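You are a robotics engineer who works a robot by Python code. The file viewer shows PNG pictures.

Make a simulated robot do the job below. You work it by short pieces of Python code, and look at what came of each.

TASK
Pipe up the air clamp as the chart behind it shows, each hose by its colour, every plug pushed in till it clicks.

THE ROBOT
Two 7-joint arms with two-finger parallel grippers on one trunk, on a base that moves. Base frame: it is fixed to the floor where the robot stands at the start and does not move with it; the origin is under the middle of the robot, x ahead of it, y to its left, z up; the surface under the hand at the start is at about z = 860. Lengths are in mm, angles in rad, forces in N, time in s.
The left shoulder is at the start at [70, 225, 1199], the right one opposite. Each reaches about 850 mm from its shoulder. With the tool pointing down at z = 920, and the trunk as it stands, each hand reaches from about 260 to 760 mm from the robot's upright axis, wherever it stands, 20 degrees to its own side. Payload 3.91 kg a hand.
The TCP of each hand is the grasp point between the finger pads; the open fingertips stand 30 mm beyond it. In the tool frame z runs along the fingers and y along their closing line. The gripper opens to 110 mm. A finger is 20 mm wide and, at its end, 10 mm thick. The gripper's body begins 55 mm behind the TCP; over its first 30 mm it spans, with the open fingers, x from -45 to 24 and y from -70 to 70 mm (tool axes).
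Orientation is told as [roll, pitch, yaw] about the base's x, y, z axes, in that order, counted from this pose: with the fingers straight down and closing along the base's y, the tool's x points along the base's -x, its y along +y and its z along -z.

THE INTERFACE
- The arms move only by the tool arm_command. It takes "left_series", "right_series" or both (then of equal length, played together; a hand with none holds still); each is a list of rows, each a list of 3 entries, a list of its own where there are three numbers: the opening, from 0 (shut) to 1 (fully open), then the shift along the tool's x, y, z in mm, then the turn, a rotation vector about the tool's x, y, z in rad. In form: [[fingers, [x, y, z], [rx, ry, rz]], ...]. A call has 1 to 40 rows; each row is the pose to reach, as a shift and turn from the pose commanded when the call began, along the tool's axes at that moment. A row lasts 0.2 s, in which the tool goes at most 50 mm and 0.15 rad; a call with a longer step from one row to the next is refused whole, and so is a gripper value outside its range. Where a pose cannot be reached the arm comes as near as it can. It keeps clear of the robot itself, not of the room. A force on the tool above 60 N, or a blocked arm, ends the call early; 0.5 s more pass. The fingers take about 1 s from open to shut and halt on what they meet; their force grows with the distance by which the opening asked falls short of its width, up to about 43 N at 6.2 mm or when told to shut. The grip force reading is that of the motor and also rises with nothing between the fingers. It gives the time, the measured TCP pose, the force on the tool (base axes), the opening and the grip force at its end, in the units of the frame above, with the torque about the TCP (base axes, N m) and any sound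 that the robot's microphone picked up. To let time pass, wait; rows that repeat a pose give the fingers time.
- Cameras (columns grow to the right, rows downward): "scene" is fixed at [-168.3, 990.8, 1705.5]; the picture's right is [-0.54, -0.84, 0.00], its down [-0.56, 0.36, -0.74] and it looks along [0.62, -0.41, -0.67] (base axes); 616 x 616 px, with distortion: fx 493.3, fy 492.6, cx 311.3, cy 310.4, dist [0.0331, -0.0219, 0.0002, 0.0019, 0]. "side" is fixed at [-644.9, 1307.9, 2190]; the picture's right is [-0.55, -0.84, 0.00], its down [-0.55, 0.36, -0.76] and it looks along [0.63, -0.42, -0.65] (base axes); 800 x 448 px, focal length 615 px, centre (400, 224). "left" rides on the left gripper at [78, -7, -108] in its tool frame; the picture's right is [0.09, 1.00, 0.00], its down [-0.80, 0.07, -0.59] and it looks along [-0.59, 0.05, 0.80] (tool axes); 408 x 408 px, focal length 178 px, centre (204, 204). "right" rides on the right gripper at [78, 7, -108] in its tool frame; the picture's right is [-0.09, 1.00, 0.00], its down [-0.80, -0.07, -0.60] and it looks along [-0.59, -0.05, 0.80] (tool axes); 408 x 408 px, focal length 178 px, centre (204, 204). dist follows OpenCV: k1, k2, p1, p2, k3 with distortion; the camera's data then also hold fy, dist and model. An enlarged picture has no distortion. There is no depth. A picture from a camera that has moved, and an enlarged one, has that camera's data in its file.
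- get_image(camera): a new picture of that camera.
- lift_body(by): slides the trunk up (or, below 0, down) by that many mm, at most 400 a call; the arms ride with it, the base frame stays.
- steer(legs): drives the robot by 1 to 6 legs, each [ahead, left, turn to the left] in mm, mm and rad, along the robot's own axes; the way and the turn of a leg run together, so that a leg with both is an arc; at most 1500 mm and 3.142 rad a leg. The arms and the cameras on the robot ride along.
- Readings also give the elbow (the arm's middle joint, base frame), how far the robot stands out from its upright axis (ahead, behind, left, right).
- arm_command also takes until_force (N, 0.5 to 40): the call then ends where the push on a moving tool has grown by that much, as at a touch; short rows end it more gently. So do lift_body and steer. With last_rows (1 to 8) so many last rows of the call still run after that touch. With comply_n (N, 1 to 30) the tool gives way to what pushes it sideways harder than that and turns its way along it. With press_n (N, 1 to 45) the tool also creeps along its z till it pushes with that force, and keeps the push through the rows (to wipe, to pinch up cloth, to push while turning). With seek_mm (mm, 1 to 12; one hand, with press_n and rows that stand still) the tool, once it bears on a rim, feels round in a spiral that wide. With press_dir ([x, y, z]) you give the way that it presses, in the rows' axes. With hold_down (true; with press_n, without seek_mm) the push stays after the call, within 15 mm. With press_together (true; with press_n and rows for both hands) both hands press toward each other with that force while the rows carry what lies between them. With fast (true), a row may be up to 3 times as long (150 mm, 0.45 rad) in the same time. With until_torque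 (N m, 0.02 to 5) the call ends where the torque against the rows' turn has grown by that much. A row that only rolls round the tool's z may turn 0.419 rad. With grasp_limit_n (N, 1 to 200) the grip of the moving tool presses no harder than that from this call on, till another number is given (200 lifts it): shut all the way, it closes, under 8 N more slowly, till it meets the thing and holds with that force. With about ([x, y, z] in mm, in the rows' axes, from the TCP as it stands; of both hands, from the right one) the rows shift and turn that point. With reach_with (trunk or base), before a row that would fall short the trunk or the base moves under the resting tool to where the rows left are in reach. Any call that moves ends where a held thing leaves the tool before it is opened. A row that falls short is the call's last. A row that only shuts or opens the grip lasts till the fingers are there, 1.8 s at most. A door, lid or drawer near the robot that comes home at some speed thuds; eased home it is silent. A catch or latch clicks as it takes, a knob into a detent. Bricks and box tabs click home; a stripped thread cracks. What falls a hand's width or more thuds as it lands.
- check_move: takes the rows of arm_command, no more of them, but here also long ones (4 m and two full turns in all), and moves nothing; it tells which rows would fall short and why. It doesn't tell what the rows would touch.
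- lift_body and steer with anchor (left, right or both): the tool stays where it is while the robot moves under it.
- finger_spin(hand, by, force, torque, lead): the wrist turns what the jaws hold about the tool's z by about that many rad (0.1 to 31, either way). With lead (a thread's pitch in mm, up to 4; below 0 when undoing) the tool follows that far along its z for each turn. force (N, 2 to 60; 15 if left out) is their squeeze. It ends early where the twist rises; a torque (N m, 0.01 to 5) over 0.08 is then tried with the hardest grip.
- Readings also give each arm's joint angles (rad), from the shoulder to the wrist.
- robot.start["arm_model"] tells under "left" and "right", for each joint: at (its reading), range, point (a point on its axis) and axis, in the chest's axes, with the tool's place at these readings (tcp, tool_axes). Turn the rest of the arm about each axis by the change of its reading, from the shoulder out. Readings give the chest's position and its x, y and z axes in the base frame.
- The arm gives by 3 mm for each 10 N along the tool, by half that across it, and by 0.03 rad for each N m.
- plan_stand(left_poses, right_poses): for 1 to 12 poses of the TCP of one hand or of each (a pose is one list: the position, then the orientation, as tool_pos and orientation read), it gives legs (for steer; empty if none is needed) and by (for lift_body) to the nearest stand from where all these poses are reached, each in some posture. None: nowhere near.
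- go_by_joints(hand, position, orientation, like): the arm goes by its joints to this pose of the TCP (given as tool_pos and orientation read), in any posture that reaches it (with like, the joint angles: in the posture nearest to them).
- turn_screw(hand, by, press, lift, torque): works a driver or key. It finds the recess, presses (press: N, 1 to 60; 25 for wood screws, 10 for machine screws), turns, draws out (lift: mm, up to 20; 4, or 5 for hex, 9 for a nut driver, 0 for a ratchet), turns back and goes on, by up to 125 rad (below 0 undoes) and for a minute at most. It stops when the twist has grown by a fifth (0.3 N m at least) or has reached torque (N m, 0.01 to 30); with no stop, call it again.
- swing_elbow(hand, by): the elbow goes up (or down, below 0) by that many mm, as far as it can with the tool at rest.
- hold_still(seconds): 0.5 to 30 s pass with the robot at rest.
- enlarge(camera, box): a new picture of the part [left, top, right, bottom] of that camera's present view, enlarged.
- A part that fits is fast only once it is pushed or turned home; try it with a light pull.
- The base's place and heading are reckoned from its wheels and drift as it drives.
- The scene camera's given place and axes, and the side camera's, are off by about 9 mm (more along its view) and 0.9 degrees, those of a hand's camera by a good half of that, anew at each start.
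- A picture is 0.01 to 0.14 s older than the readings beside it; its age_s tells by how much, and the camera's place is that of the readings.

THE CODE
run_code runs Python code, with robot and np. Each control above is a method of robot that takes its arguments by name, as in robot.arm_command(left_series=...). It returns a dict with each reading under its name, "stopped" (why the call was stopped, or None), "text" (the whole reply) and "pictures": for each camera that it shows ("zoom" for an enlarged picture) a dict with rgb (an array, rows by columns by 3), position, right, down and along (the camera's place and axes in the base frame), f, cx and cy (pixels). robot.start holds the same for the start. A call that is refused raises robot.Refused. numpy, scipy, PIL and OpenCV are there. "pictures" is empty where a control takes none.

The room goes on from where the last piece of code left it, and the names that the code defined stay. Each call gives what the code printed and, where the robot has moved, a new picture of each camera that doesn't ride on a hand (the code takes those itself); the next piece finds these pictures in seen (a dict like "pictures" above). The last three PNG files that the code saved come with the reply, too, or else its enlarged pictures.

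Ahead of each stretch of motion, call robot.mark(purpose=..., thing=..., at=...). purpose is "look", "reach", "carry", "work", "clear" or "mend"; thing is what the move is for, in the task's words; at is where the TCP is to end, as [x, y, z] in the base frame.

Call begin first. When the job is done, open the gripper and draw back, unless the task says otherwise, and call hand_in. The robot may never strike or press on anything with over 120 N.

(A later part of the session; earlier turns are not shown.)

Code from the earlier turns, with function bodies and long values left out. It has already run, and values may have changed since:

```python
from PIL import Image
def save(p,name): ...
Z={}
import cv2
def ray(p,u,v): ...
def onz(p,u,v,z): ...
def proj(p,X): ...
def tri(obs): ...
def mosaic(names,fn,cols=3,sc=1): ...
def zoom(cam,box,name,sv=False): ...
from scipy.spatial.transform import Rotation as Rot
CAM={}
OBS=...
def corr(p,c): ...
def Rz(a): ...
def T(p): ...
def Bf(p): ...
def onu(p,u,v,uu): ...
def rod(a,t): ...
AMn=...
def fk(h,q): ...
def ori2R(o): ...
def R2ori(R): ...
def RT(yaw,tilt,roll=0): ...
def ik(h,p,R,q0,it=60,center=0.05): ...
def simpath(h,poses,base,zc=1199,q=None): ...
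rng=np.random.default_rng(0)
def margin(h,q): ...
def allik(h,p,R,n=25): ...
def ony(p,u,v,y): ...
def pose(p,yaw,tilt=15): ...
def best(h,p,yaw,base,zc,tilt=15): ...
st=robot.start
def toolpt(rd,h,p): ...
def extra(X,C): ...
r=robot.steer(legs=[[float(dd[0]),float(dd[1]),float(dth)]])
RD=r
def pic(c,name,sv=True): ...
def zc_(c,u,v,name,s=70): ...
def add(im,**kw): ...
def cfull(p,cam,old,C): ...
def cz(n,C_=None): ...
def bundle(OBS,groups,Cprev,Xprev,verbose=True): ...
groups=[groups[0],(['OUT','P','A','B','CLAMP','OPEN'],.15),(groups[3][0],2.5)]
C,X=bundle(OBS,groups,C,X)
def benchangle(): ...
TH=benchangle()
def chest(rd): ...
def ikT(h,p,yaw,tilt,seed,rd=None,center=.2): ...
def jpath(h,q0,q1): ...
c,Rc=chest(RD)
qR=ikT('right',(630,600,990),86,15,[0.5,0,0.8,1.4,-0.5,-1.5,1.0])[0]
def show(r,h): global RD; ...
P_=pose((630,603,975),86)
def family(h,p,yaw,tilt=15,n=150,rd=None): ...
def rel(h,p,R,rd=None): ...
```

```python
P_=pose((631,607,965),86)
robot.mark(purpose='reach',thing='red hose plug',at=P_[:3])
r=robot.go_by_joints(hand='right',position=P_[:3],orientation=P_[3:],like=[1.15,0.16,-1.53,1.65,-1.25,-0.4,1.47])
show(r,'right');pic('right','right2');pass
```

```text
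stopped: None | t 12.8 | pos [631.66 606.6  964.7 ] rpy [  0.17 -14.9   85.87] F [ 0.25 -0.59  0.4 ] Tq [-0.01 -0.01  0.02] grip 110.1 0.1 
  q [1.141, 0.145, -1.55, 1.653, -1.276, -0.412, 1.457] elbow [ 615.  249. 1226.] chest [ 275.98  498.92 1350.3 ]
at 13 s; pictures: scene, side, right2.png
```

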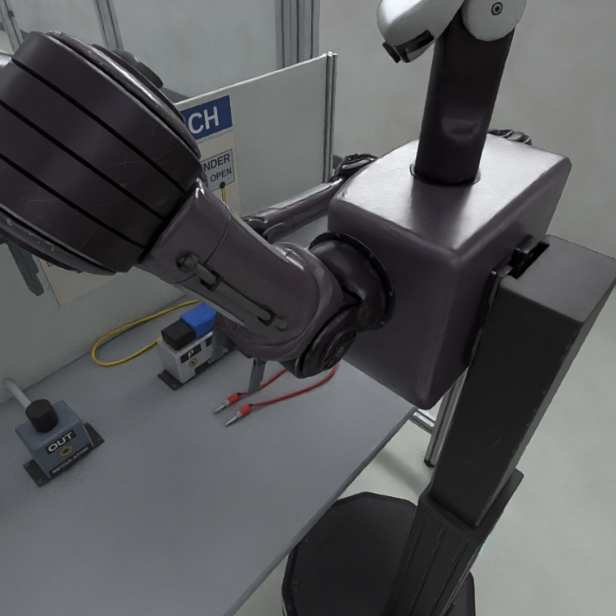

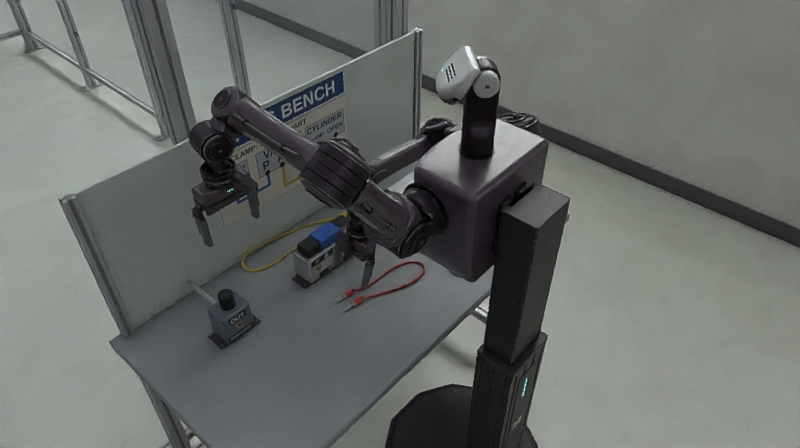

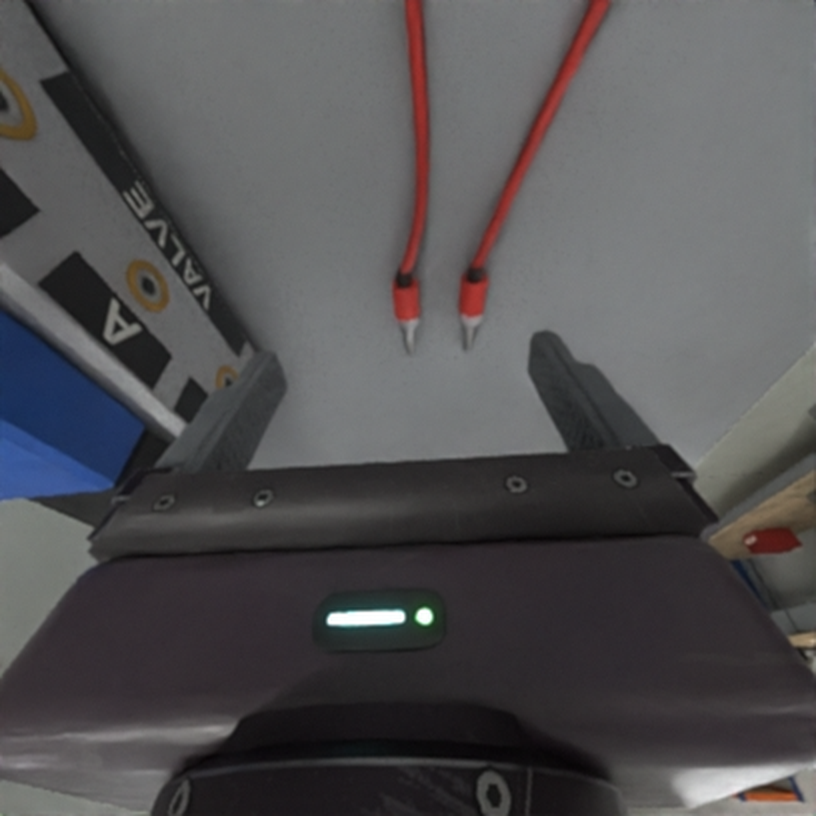

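```python
zc_('right',220,155,'R2red');zc_('right',90,162,'R2v',76)
zoom('scene',[200,375,270,445],'Sred');CAM['Sred']='scene'
def over(name,pts,sc=2,fn=None):
    im=cv2.resize(Z[name]['rgb'],None,fx=sc,fy=sc,interpolation=cv2.INTER_CUBIC);p=cz(name)
    for P in pts:
        u,v=proj(p,P)*sc
        if abs(u)<1e4 and abs(v)<1e4: cv2.drawMarker(im,(int(round(u)),int(round(v))),(0,255,0),cv2.MARKER_CROSS,10,1)
    if fn: Image.fromarray(im).save(fn)
    return im
pts=list(X.values())
Image.fromarray(np.hstack([over('R2red',pts),over('R2v',pts)])).save('a.png');over('Sred',pts,1.5,'b.png');pass
```

```text
at 13 s; pictures: a.png, b.png
```

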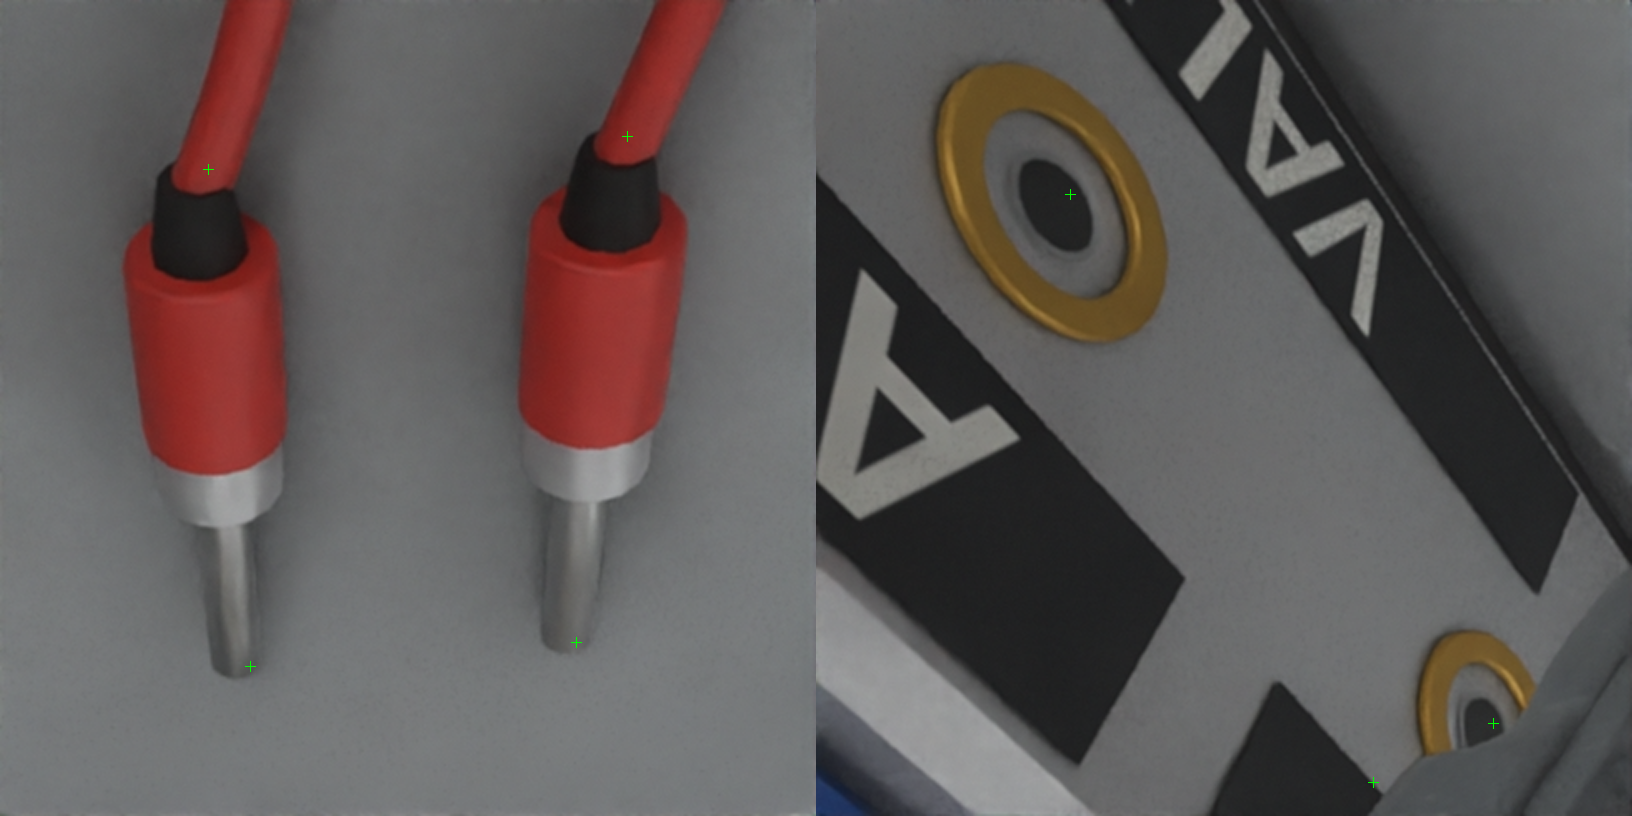

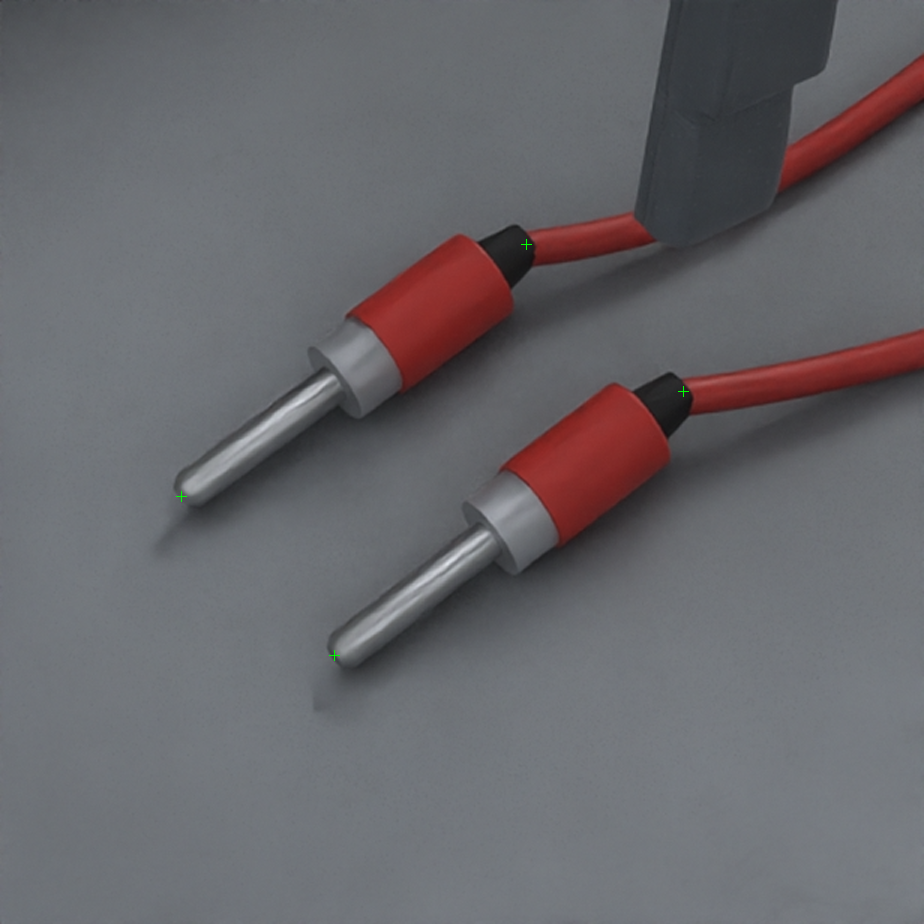

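```python
for k in ['r1t','r2t']: OBS[k]=[]
add('Sred',r1t=(194/1.5,487/1.5),r2t=(347/1.5,649/1.5),r1r=(524/1.5,246/1.5),r2r=(681/1.5,394/1.5))
add('R2red',r1t=(118,326),r2t=(283.5,314),r1r=(101.5,89),r2r=(312.5,75))
add('R1red',r1t=(263,264),r2t=(274,152));add('L1red',r1t=(298,269),r2t=(287,173));add('Lred',r1t=(271,235),r2t=(302,151))
for k in ['r1r','r2r']: OBS[k]=[o for o in OBS[k] if o[0] not in('red','Dvalve')]
add('R2v',A=((1056-816)/2,205/2),P=((1483-816)/2,729/2))
groups=groups[:2]+[(groups[2][0],4)]
C,X=bundle(OBS,groups,C,X);TH=benchangle()
for n in ['r1t','r1r','r2t','r2r','A','P','B','CLAMP','vfl','y1c','y2c']: print(n,T(X[n]))
print('plate bottom corner',T(tri([(cz('valve'),153,530),(cz('Lvalve'),719-408,97),(cz('L1v'),674-408,563-408)])[0]))
print('table corner',T(tri([(cz('Dblue'),772,85),(cz('right0'),310/2,158/2)])[0]))
```

```text
cost 126.25556512345717 283 []
scene [-0.53  0.55 -0.56] [2.91 1.74 1.54]
side [-0.25  0.02 -0.08] [-1.    3.52  7.23]
left [-0.98  0.27  0.06] [-0.6   4.73 -1.97]
right [ 0.07  0.2  -0.24] [ 0.95  1.53 -1.28]
D [0.03 0.01 0.25] [-5.52  5.24  0.09]
r1t [635.67 674.61 863.74]
r1r [630.18 610.42 867.96]
r2t [595.98 677.9  863.19]
r2r [590.37 613.55 868.47]
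A [739.33 575.72 908.71]
P [739.33 640.4  908.66]
B [739.32 510.86 908.7 ]
CLAMP [739.3  245.96 908.7 ]
vfl [750.76 688.71 866.2 ]
y1c [889.35 395.82 871.01]
y2c [850.41 402.48 870.8 ]
plate bottom corner [743.62 695.87 860.22]
table corner [ 341.71 -116.3   861.16]
at 13 s; pictures: none, as the robot has not moved
```

```python
from scipy.interpolate import PchipInterpolator
def cur(h,rd=None):
    rd=rd or RD;o=np.degrees(R2ori(Rz(TH).T@ori2R(rd[h+'_orientation'])))
    return np.array(list(T(rd[h+'_tool_pos']))+[o[2],-o[1],o[0]])
GR={'left':1.0,'right':1.0}
def rows(h,wps,v=38,w=7.2,n=None,g=None):
    # wps: (u,w,z,yaw,tilt[,roll]); g: opening for all rows
    W=np.array([cur(h)]+[list(p)+[0]*(6-len(p)) for p in wps],float)
    cost=lambda D:np.maximum(np.linalg.norm(D[:,:3],axis=1)/v,np.linalg.norm(D[:,3:],axis=1)/w)+1e-6
    s=np.r_[0,np.cumsum(cost(np.diff(W,axis=0)))]
    F=PchipInterpolator(s,W)(np.linspace(0,s[-1],600));sf=np.r_[0,np.cumsum(cost(np.diff(F,axis=0)))]
    N=n or max(2,int(np.ceil(sf[-1]+1.4)))
    st_=np.ones(N);st_[0]=.5;st_[-1]=.35
    if N>3: st_[-2]=.75
    ss=np.cumsum(st_)/st_.sum()*sf[-1]
    Q=np.array([np.interp(ss,sf,F[:,k]) for k in range(6)]).T
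    gg=GR[h] if g is None else g
    return [[float(gg)]+rel(h,q[:3],RT(*q[3:])) for q in Q]
def chk(**kw):
    t=robot.check_move(**{h+'_series':r_ for h,r_ in kw.items()})['text'];print('check:',t);return 'short' not in t
def go(h,rw,check=True,**kw):
    if check and not chk(**{h:rw}): raise SystemExit('not moved')
    r=robot.arm_command(**{h+'_series':rw},**kw);GR[h]=rw[-1][0];show(r,h);return r
def grasp_pose(tip,rear,tilt=11,z=892.3,back=44.5,zax=866.8):
    d=(tip-rear)[:2];d/=np.linalg.norm(d);yaw=np.degrees(np.arctan2(d[1],d[0]))
    c=tip[:2]-d*back-d*(z-zax)*np.tan(np.radians(tilt))
    return np.array([c[0],c[1],z,yaw,tilt])
G=grasp_pose(T(X['r1t']),T(X['r1r']));print(G)
robot.mark(purpose='reach',thing='red hose plug',at=Bf(G[:3]).tolist())
rw=rows('right',[G+[0,-3,30,0,0],G],n=9,g=31/110)
r=go('right',rw);print(r['pictures'].keys())
zc_('right',204,185,'R3',100);zoom('scene',[200,375,270,445],'Sred2');CAM['Sred2']='scene'
mosaic(['R3','Sred2'],'a.png')
```

```text
[631.45 625.33 892.3   85.11  11.  ]
check: every row is in reach
stopped: None | t 15.0 | pos [630.7  625.47 892.7 ] rpy [  0.   -11.06  85.52] F [-0.54 -0.47 -0.1 ] Tq [ 0.03 -0.02  0.03] grip 30.9 0.0 
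  q [1.1, 0.009, -1.703, 1.408, -1.14, -0.415, 1.377] elbow [ 610.  292. 1212.] chest [ 276.02  499.21 1350.2 ]
  > right joints allow a turn about the tool's z of: [2.094, -3.491]
dict_keys([])
at 15 s; pictures: scene, side, a.png
```

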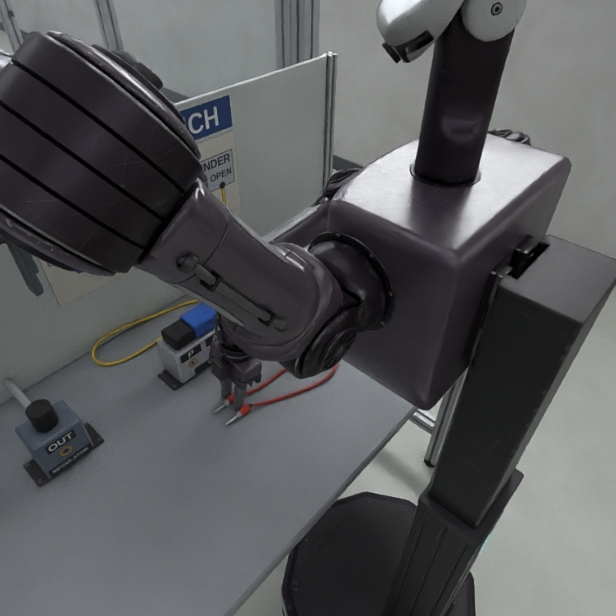

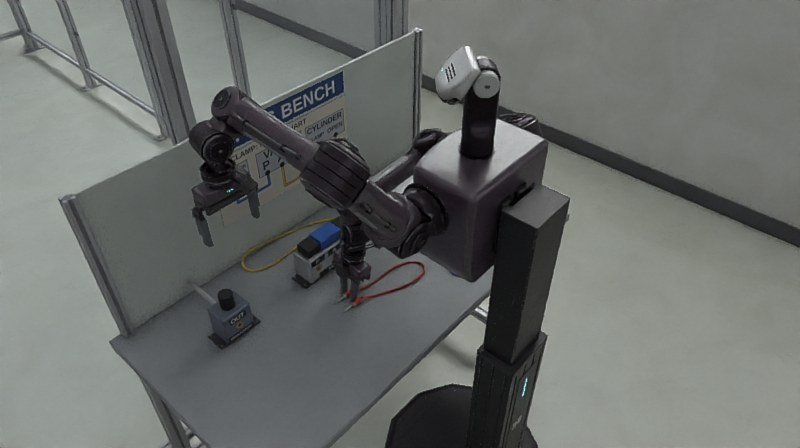

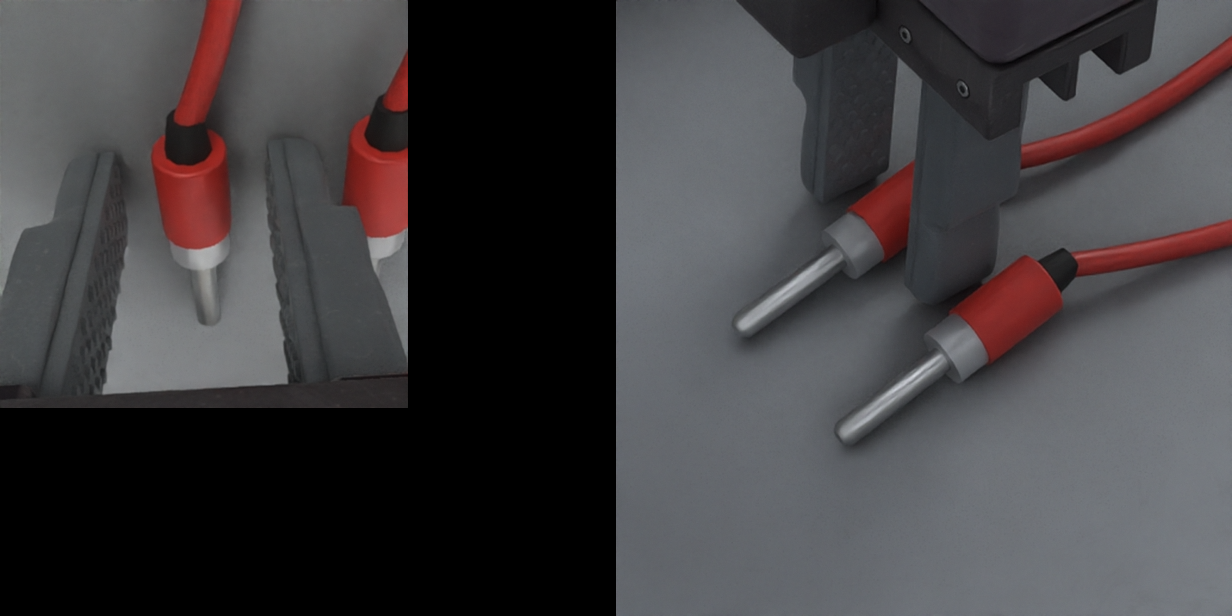

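```python
RD3=RD
add('R3',r1t=(209,313),r1r=(189,118))
r=go('right',[[0.0,[0,0,0],[0,0,0]]],check=False)
def inhand(h,name):
    zc_(h,200 if h=='left' else 204,188,name,70); RDS[name]=RD
RDS={}
inhand('right','R4');zoom('scene',[200,375,270,445],'Sred3');CAM['Sred3']='scene'
Image.fromarray(np.hstack([over('R4',[X['r1t'],X['r1r']]),over('Sred3',[X['r1t']],816/616)])).save('a.png')
```

```text
stopped: None | t 15.7 | pos [630.9  625.83 893.  ] rpy [  0.17 -11.12  85.06] F [0.38 0.62 0.  ] Tq [-0.02 -0.03  0.  ] grip 14.0 42.6 
  q [1.1, 0.007, -1.702, 1.405, -1.143, -0.417, 1.384] elbow [ 612.  291. 1212.] chest [ 276.02  499.21 1350.2 ]
  > left_mean force: [0.06, 0.13, -0.13]
  > right_mean force: [0.22, -0.08, -0.26]
  > right joints allow a turn about the tool's z of: [2.094, -3.491]
at 16 s; pictures: scene, side, a.png
```

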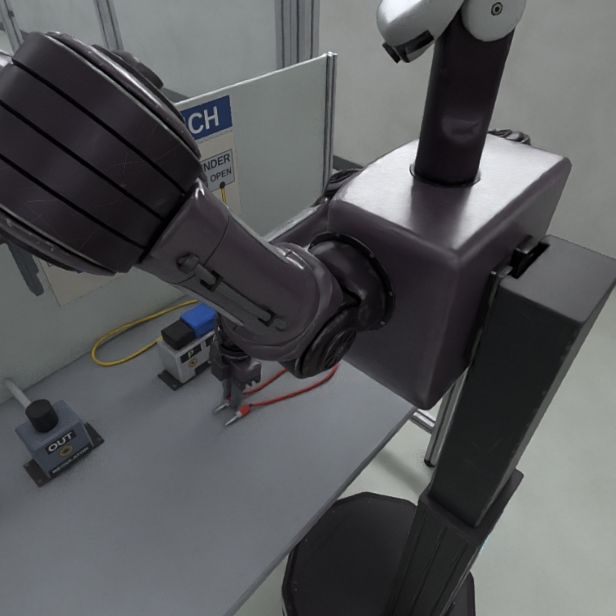

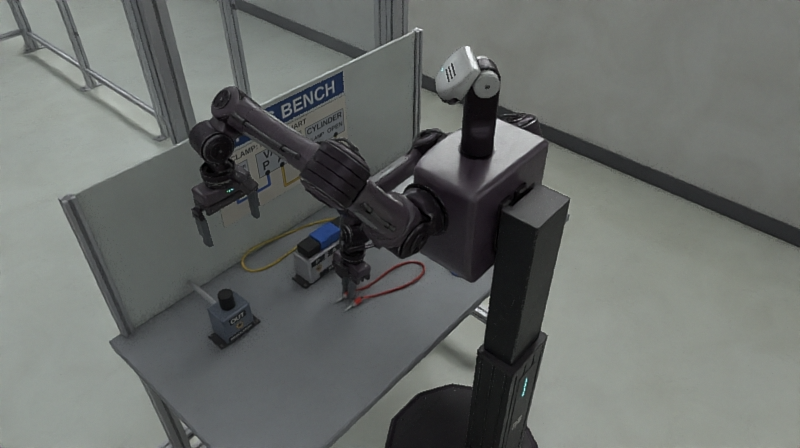

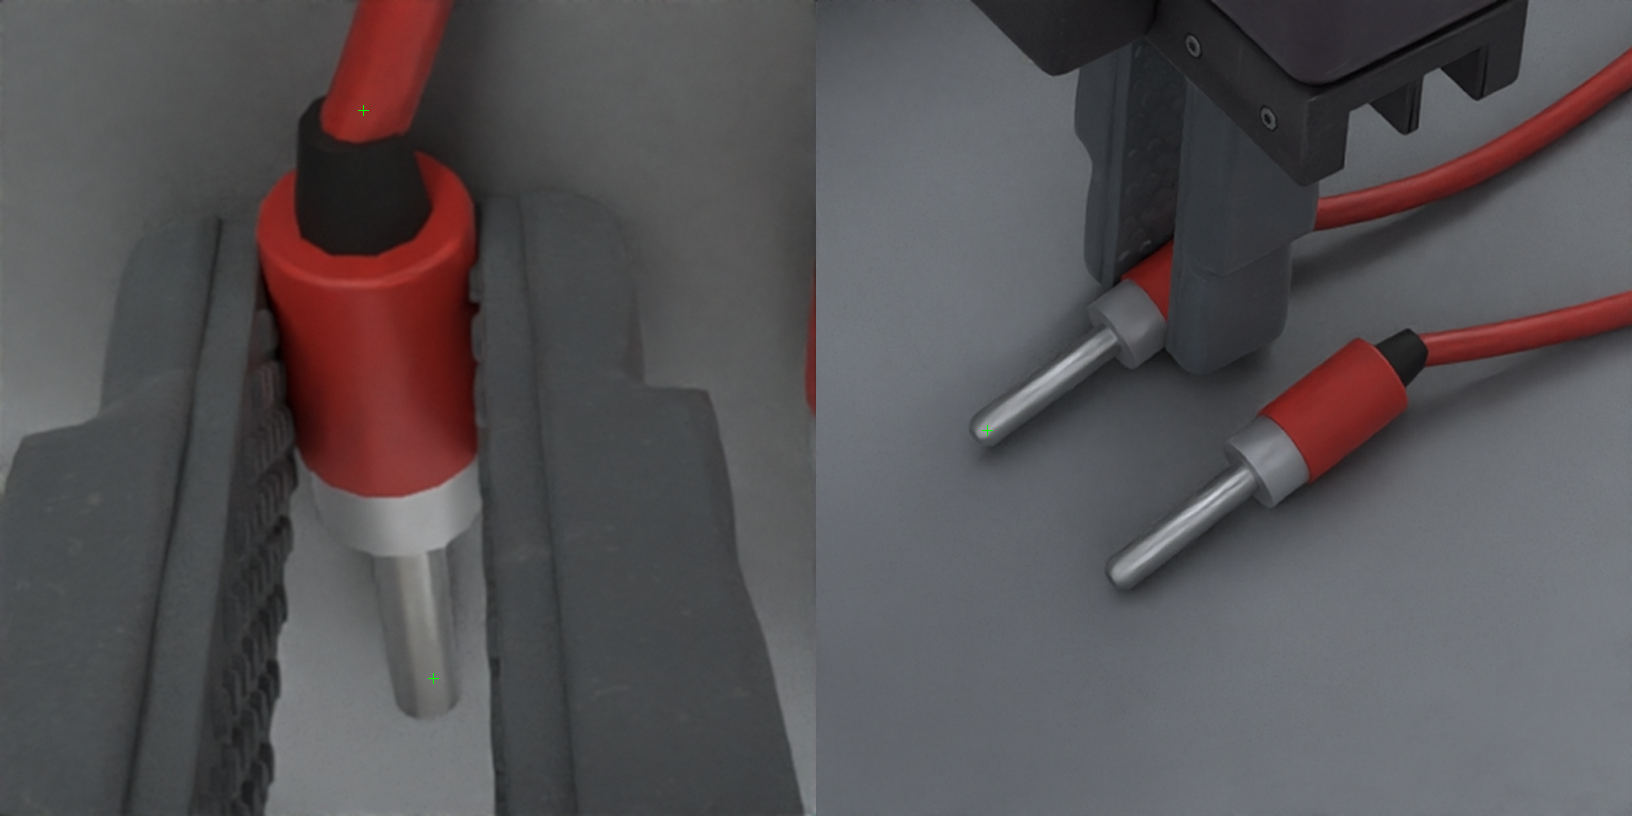

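```python
def totool(rd,h,P): return ori2R(rd[h+'_orientation']).T@(np.array(P)-rd[h+'_tool_pos'])
def toolray(name,u,v):
    h=CAM[name];rd=RDS[name];o,d=ray(cz(name),u,v);return totool(rd,h,o),ori2R(rd[h+'_orientation']).T@d
def near(o,d,P): return o+d*((P-o)@d)
tip=totool(RD,'right',X['r1t']);rear=totool(RD,'right',X['r1r']);print(tip,rear)
tip=near(*toolray('R4',213,344),tip);rear=near(*toolray('R4',180,60.5),rear);print(tip,rear)
ax=(tip-rear)/np.linalg.norm(tip-rear);print(ax,np.degrees(np.arctan2(ax[2],-ax[0])))
def ins_pose(port,gap,tip,ax):
    tilt=np.degrees(np.arctan2(ax[2],-ax[0]));yaw=-np.degrees(np.arcsin(ax[1]))
    p=port-[gap,0,0]-RT(yaw,tilt)@tip
    return np.array([*p,yaw,tilt])
Pre=ins_pose(T(X['CLAMP']),20,tip,ax);print(Pre)
c0=cur('right')
robot.mark(purpose='carry',thing='red hose plug to CLAMP',at=Bf(Pre[:3]).tolist())
rw=rows('right',[(635,615,922,85,12),(655,500,938,72,14),(660,360,938,38,15),Pre],v=30,w=6.5)
print(len(rw));r=go('right',rw)
inhand('right','R5');pic('right','right5');over('R5',[X['CLAMP'],toolpt(RD,'right',tip),toolpt(RD,'right',rear)],2,'a.png');pass
```

```text
[-42.44  -0.67  38.16] [19.95 -0.67 21.59]
[-43.1   -1.34  37.59] [19.3  -0.93 21.3 ]
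[-0.97 -0.01  0.25] 14.628585625747922
[668.1  246.97 934.18   0.37  14.63]
18
check: every row is in reach
stopped: None | t 20.3 | pos [667.16 247.3  935.2 ] rpy [ -0.11 -14.9    0.43] F [0.01 1.55 0.4 ] Tq [-0.02  0.01  0.  ] grip 14.0 43.3 
  q [1.005, 1.173, -1.522, 2.075, -1.028, -0.597, 2.29] elbow [ 461.    4. 1279.] chest [ 276.47  497.42 1350.  ]
  > right joints allow a turn about the tool's z of: [0.698, -5.411]
at 21 s; pictures: scene, side, right5.png, a.png
```

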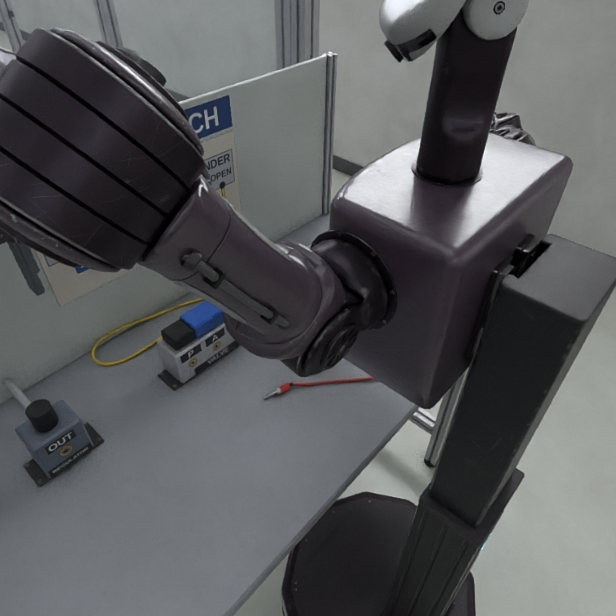

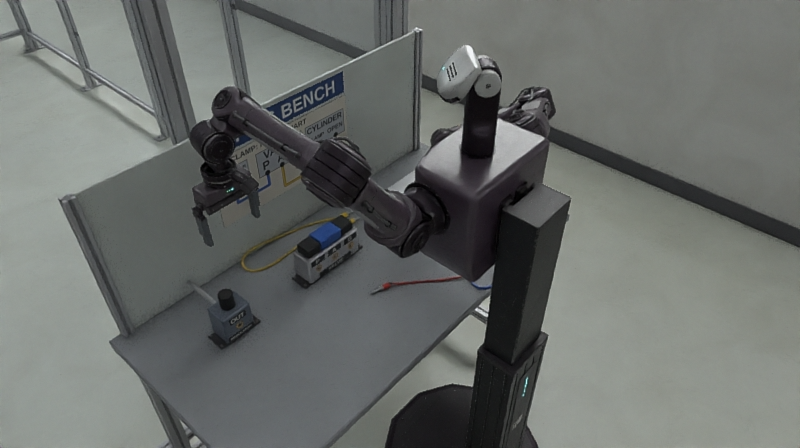

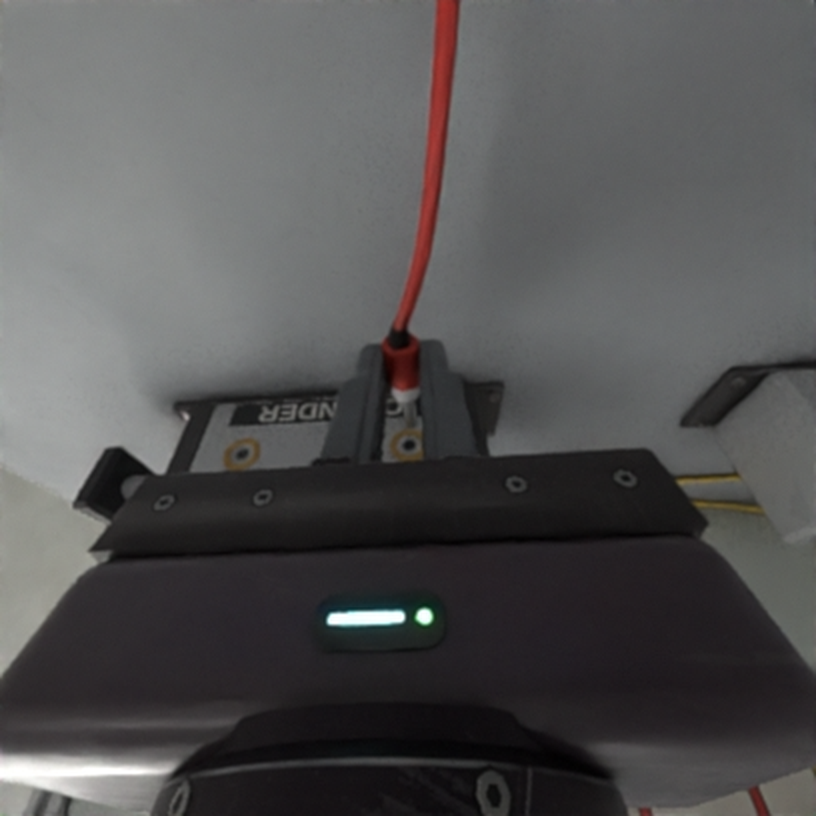

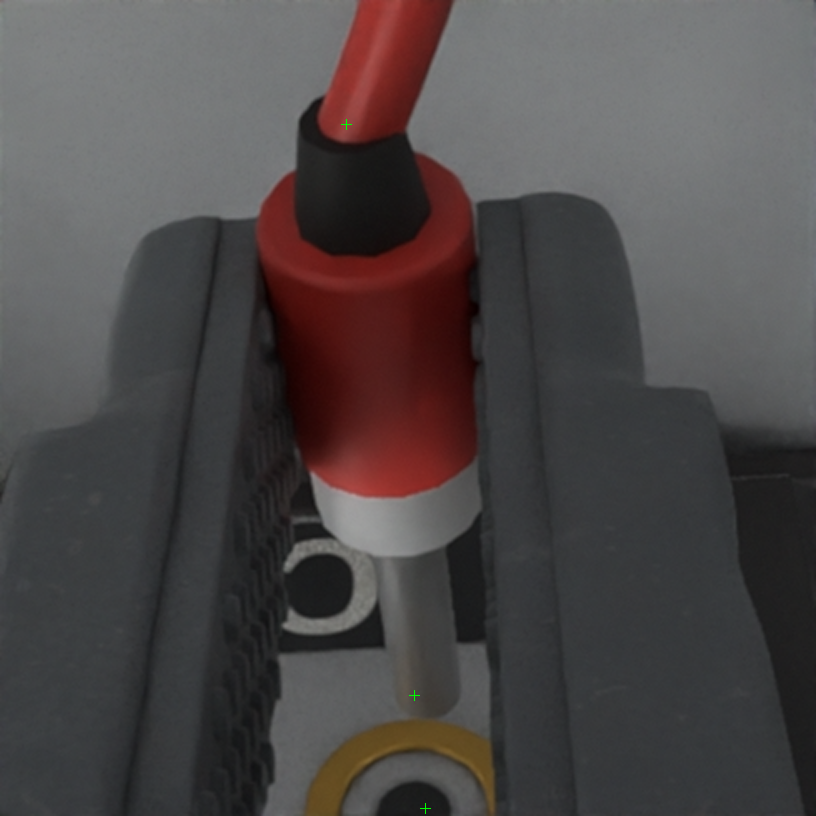

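```python
RDS['R3']=RD3;RDS['right0']=st;RDS['left0']=st
for n in ['right0','R3','R4','R5']:
    p=Z[n];rd=RDS[n];R=ori2R(rd['right_orientation'])
    print(n,p['position'],p['along'].round(4).tolist(),p['right'].round(4).tolist(),totool(rd,'right',p['position']),(R.T@p['along']).round(4).tolist(),(R.T@p['right']).round(4).tolist())
zc_('right',204,205,'R5b');zc_('right',120,215,'R5c');zc_('right',360,195,'R5d');zc_('right',245,200,'R5e')
pts=[X[k] for k in X if k[0] not in 'rby']
Image.fromarray(np.hstack([over('R5b',pts),over('R5c',pts)])).save('a.png');Image.fromarray(np.hstack([over('R5d',pts),over('R5e',pts)])).save('b.png')
print(Z['R5b']['position'],Z['R5c']['position'])
```

```text
right0 [ 361.6   77.2 1317.1] [0.5917, -0.0531, -0.8044] [0.0872, 0.9961, -0.0015] [  76.91    7.16 -106.19] [-0.5941, -0.0513, 0.8028] [-0.0882, 0.996, -0.0018]
R3 [454.9 673.7 984. ] [-0.0875, 0.733, -0.6747] [-0.9947, -0.1015, 0.0187] [  77.41    6.41 -108.16] [-0.5933, -0.0519, 0.8034] [-0.0894, 0.996, -0.0016]
R4 [454.4 675.1 984.1] [-0.0812, 0.733, -0.6754] [-0.9955, -0.093, 0.0186] [  76.32    6.36 -107.82] [-0.5916, -0.0546, 0.8044] [-0.0899, 0.996, 0.0017]
R5 [ 479.3  394.  1018.7] [0.7631, 0.1615, -0.6257] [-0.1892, 0.9817, 0.0226] [  75.88    6.6  -106.6 ] [-0.5913, -0.0502, 0.8049] [-0.0875, 0.9962, -0.0021]
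[ 479.2  394.  1018.7] [ 479.2  394.  1018.7]
at 21 s; pictures: a.png, b.png
```

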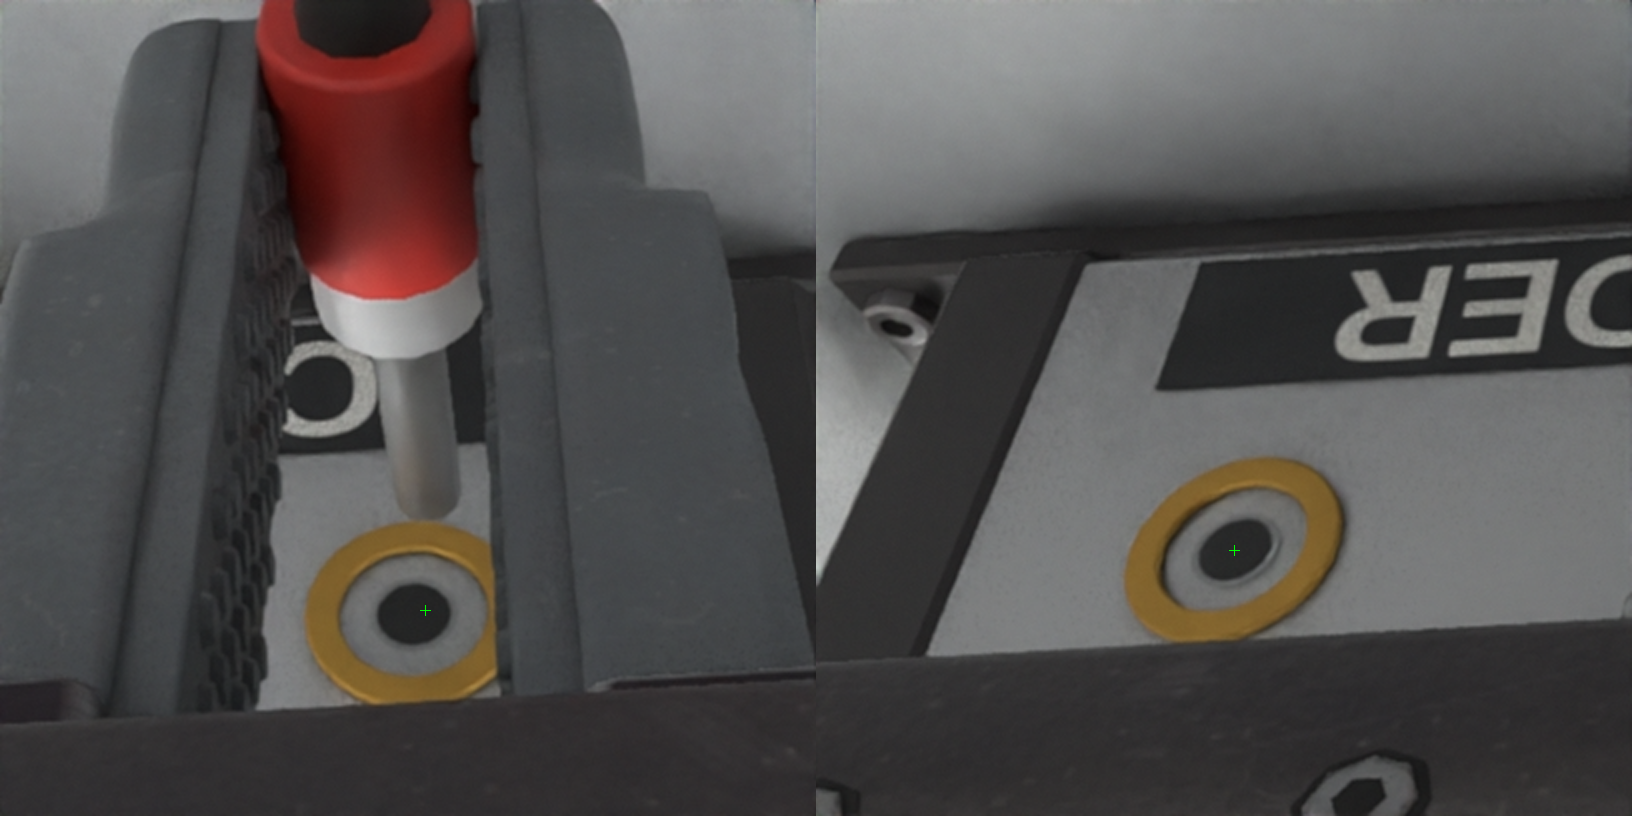

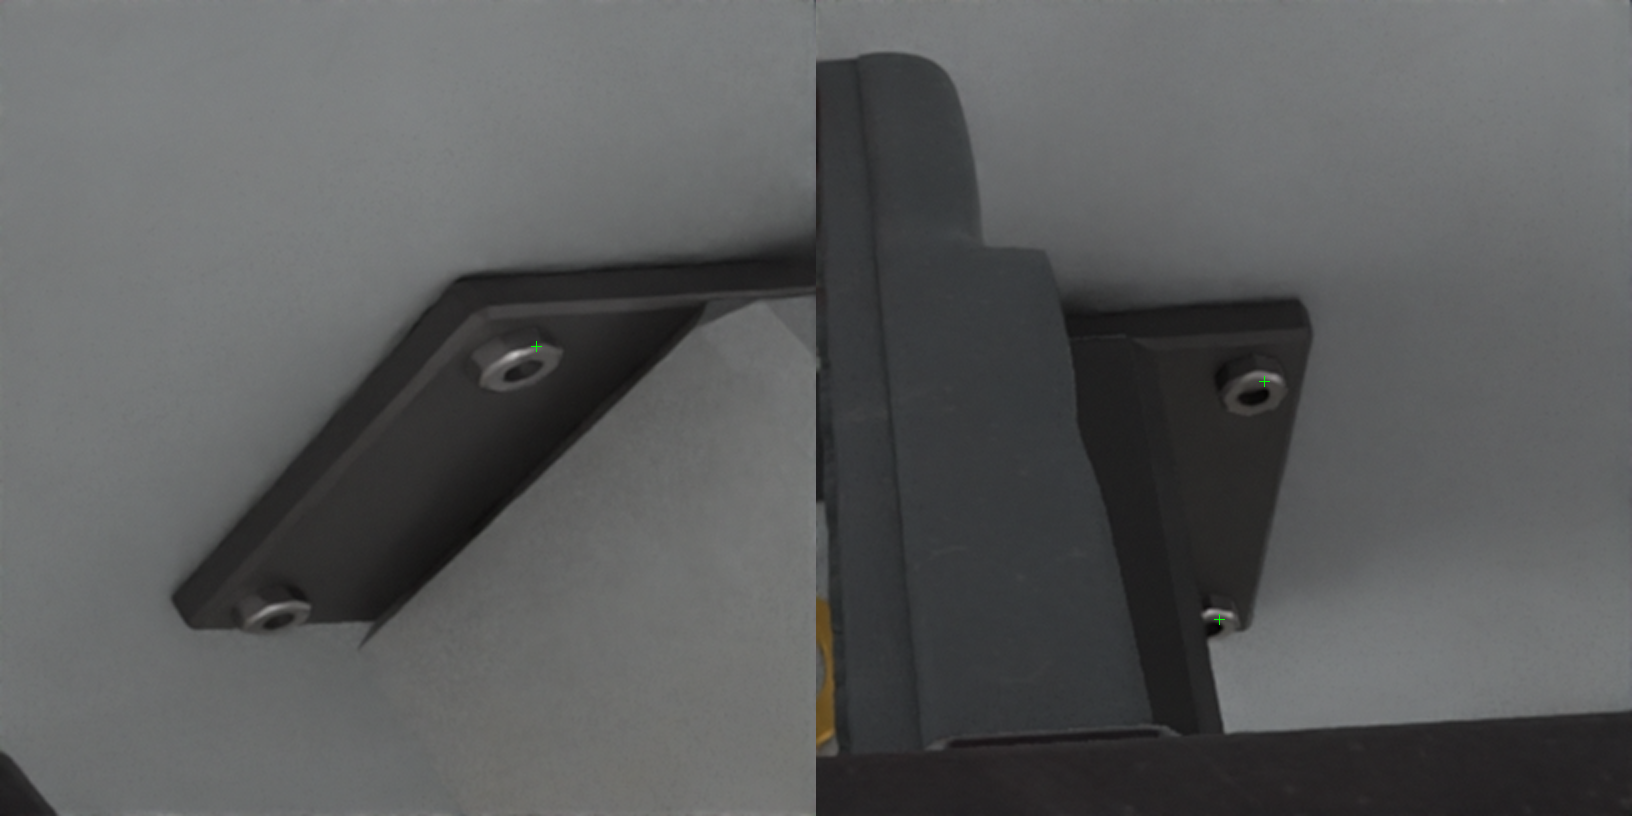

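```python
rng_tip=np.linalg.norm(tip-toolray('R4',213,344)[0]);print(rng_tip)
def offset(name,tipuv,portuv,rng_tip,port):
    p=cz(name);o,d=ray(p,*tipuv);tp=T(o+d*rng_tip)
    pt=T(near(*ray(p,*portuv),X[port]));print('tip',tp,'port',pt,'on plane',onu(p,*portuv,T(X[port])[0]));return pt-tp
dv=offset('R5b',(428/2,489/2),(414/2,614/2),rng_tip,'CLAMP');print(dv)
def shifts(h,ds,g=None):
    R=ori2R(RD[h+'_orientation']);gg=GR[h] if g is None else g
    return [[float(gg),(R.T@Bf(d)).tolist(),[0,0,0]] for d in ds]
def insrows(h,dv,depth,step=4.5):
    L=dv[0]+depth;n=int(np.ceil(L/step))
    return shifts(h,[(s_,dv[1]*min(1,s_/9),dv[2]*min(1,s_/9)) for s_ in np.linspace(0,L,n+1)[1:]])
c0=cur('right')
robot.mark(purpose='work',thing='red hose plug into CLAMP',at=Bf(c0[:3]+dv+[26,0,0]).tolist())
r=go('right',insrows('right',dv,26),until_force=8)
print(cur('right')-c0)
zc_('right',204,195,'R6');over('R6',[],2,'a.png');pass
```

```text
189.50675245271083
tip [719.06 247.59 908.75] port [739.45 244.88 909.03] on plane [739.3  244.89 909.12]
[20.39 -2.71  0.27]
check: every row is in reach
stopped: stopped in row 11 (right hand): the force on the tool changed by as much as was asked; the commanded pose now lies on the row's line, as far along as the tool got | t 23.3 | pos [705.35 245.13 935.3 ] rpy [ -0.06 -14.5    0.84] F [-1.95  1.57  0.7 ] Tq [-0.01  0.04 -0.03] grip 14.0 43.1 
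  q [1.031, 1.101, -1.487, 1.946, -1.066, -0.536, 2.251] elbow [ 479.   13. 1271.] chest [ 276.23  497.7  1350.  ]
  > right joints allow a turn about the tool's z of: [0.698, -5.411]
  > stopped in row 11 (right hand): the force on the tool changed by as much as was asked; the commanded pose now lies on the row's line, as far along as the tool got
[38.18 -2.17  0.1   0.4  -0.4   0.06]
at 23 s; pictures: scene, side, a.png
```

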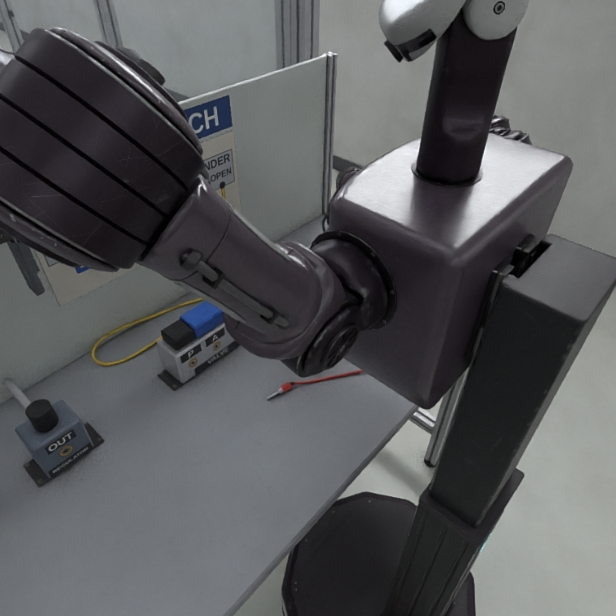

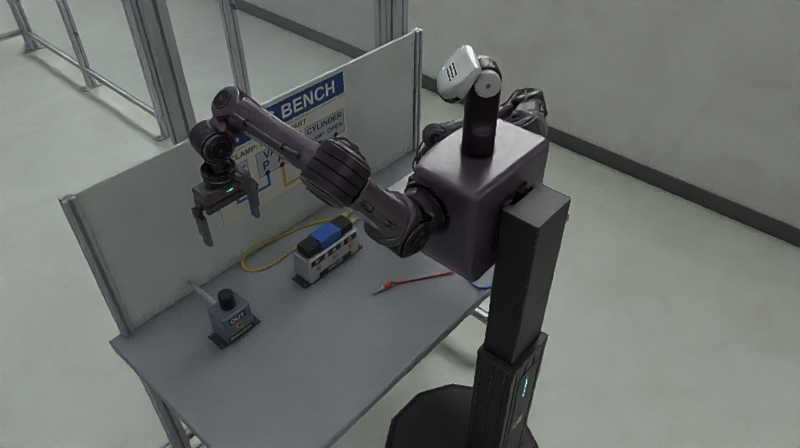

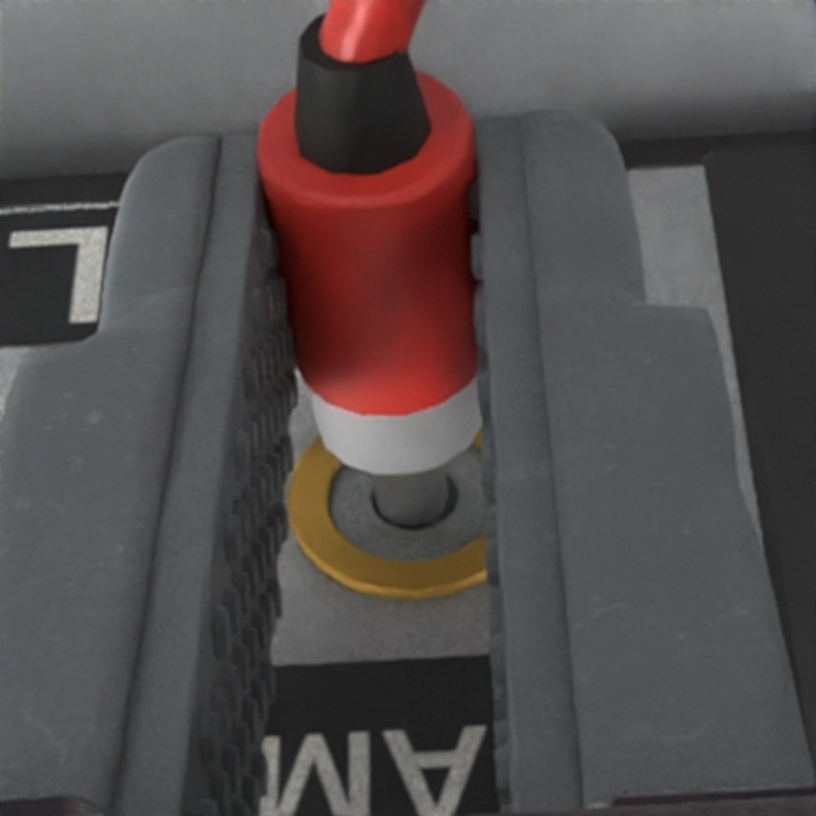

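```python
c1=cur('right')
r=go('right',shifts('right',[(s_,0,0) for s_ in np.linspace(0,13,8)[1:]]),until_force=30)
print(cur('right')-c0)
zc_('right',204,195,'R7');over('R7',[],2,'a.png');pass
```

```text
check: every row is in reach
stopped: None | t 25.2 | pos [713.25 243.69 934.8 ] rpy [  0.11 -14.38   0.49] F [-10.22  -0.21   3.9 ] Tq [-0.01  0.05  0.01] grip 14.0 42.6 
  q [1.037, 1.08, -1.478, 1.911, -1.073, -0.522, 2.243] elbow [ 484.   17. 1271.] chest [ 274.24  496.48 1349.5 ]
  > right joints allow a turn about the tool's z of: [0.873, -5.585]
[46.09 -3.61 -0.4   0.06 -0.52  0.23]
at 25 s; pictures: scene, side, a.png
```

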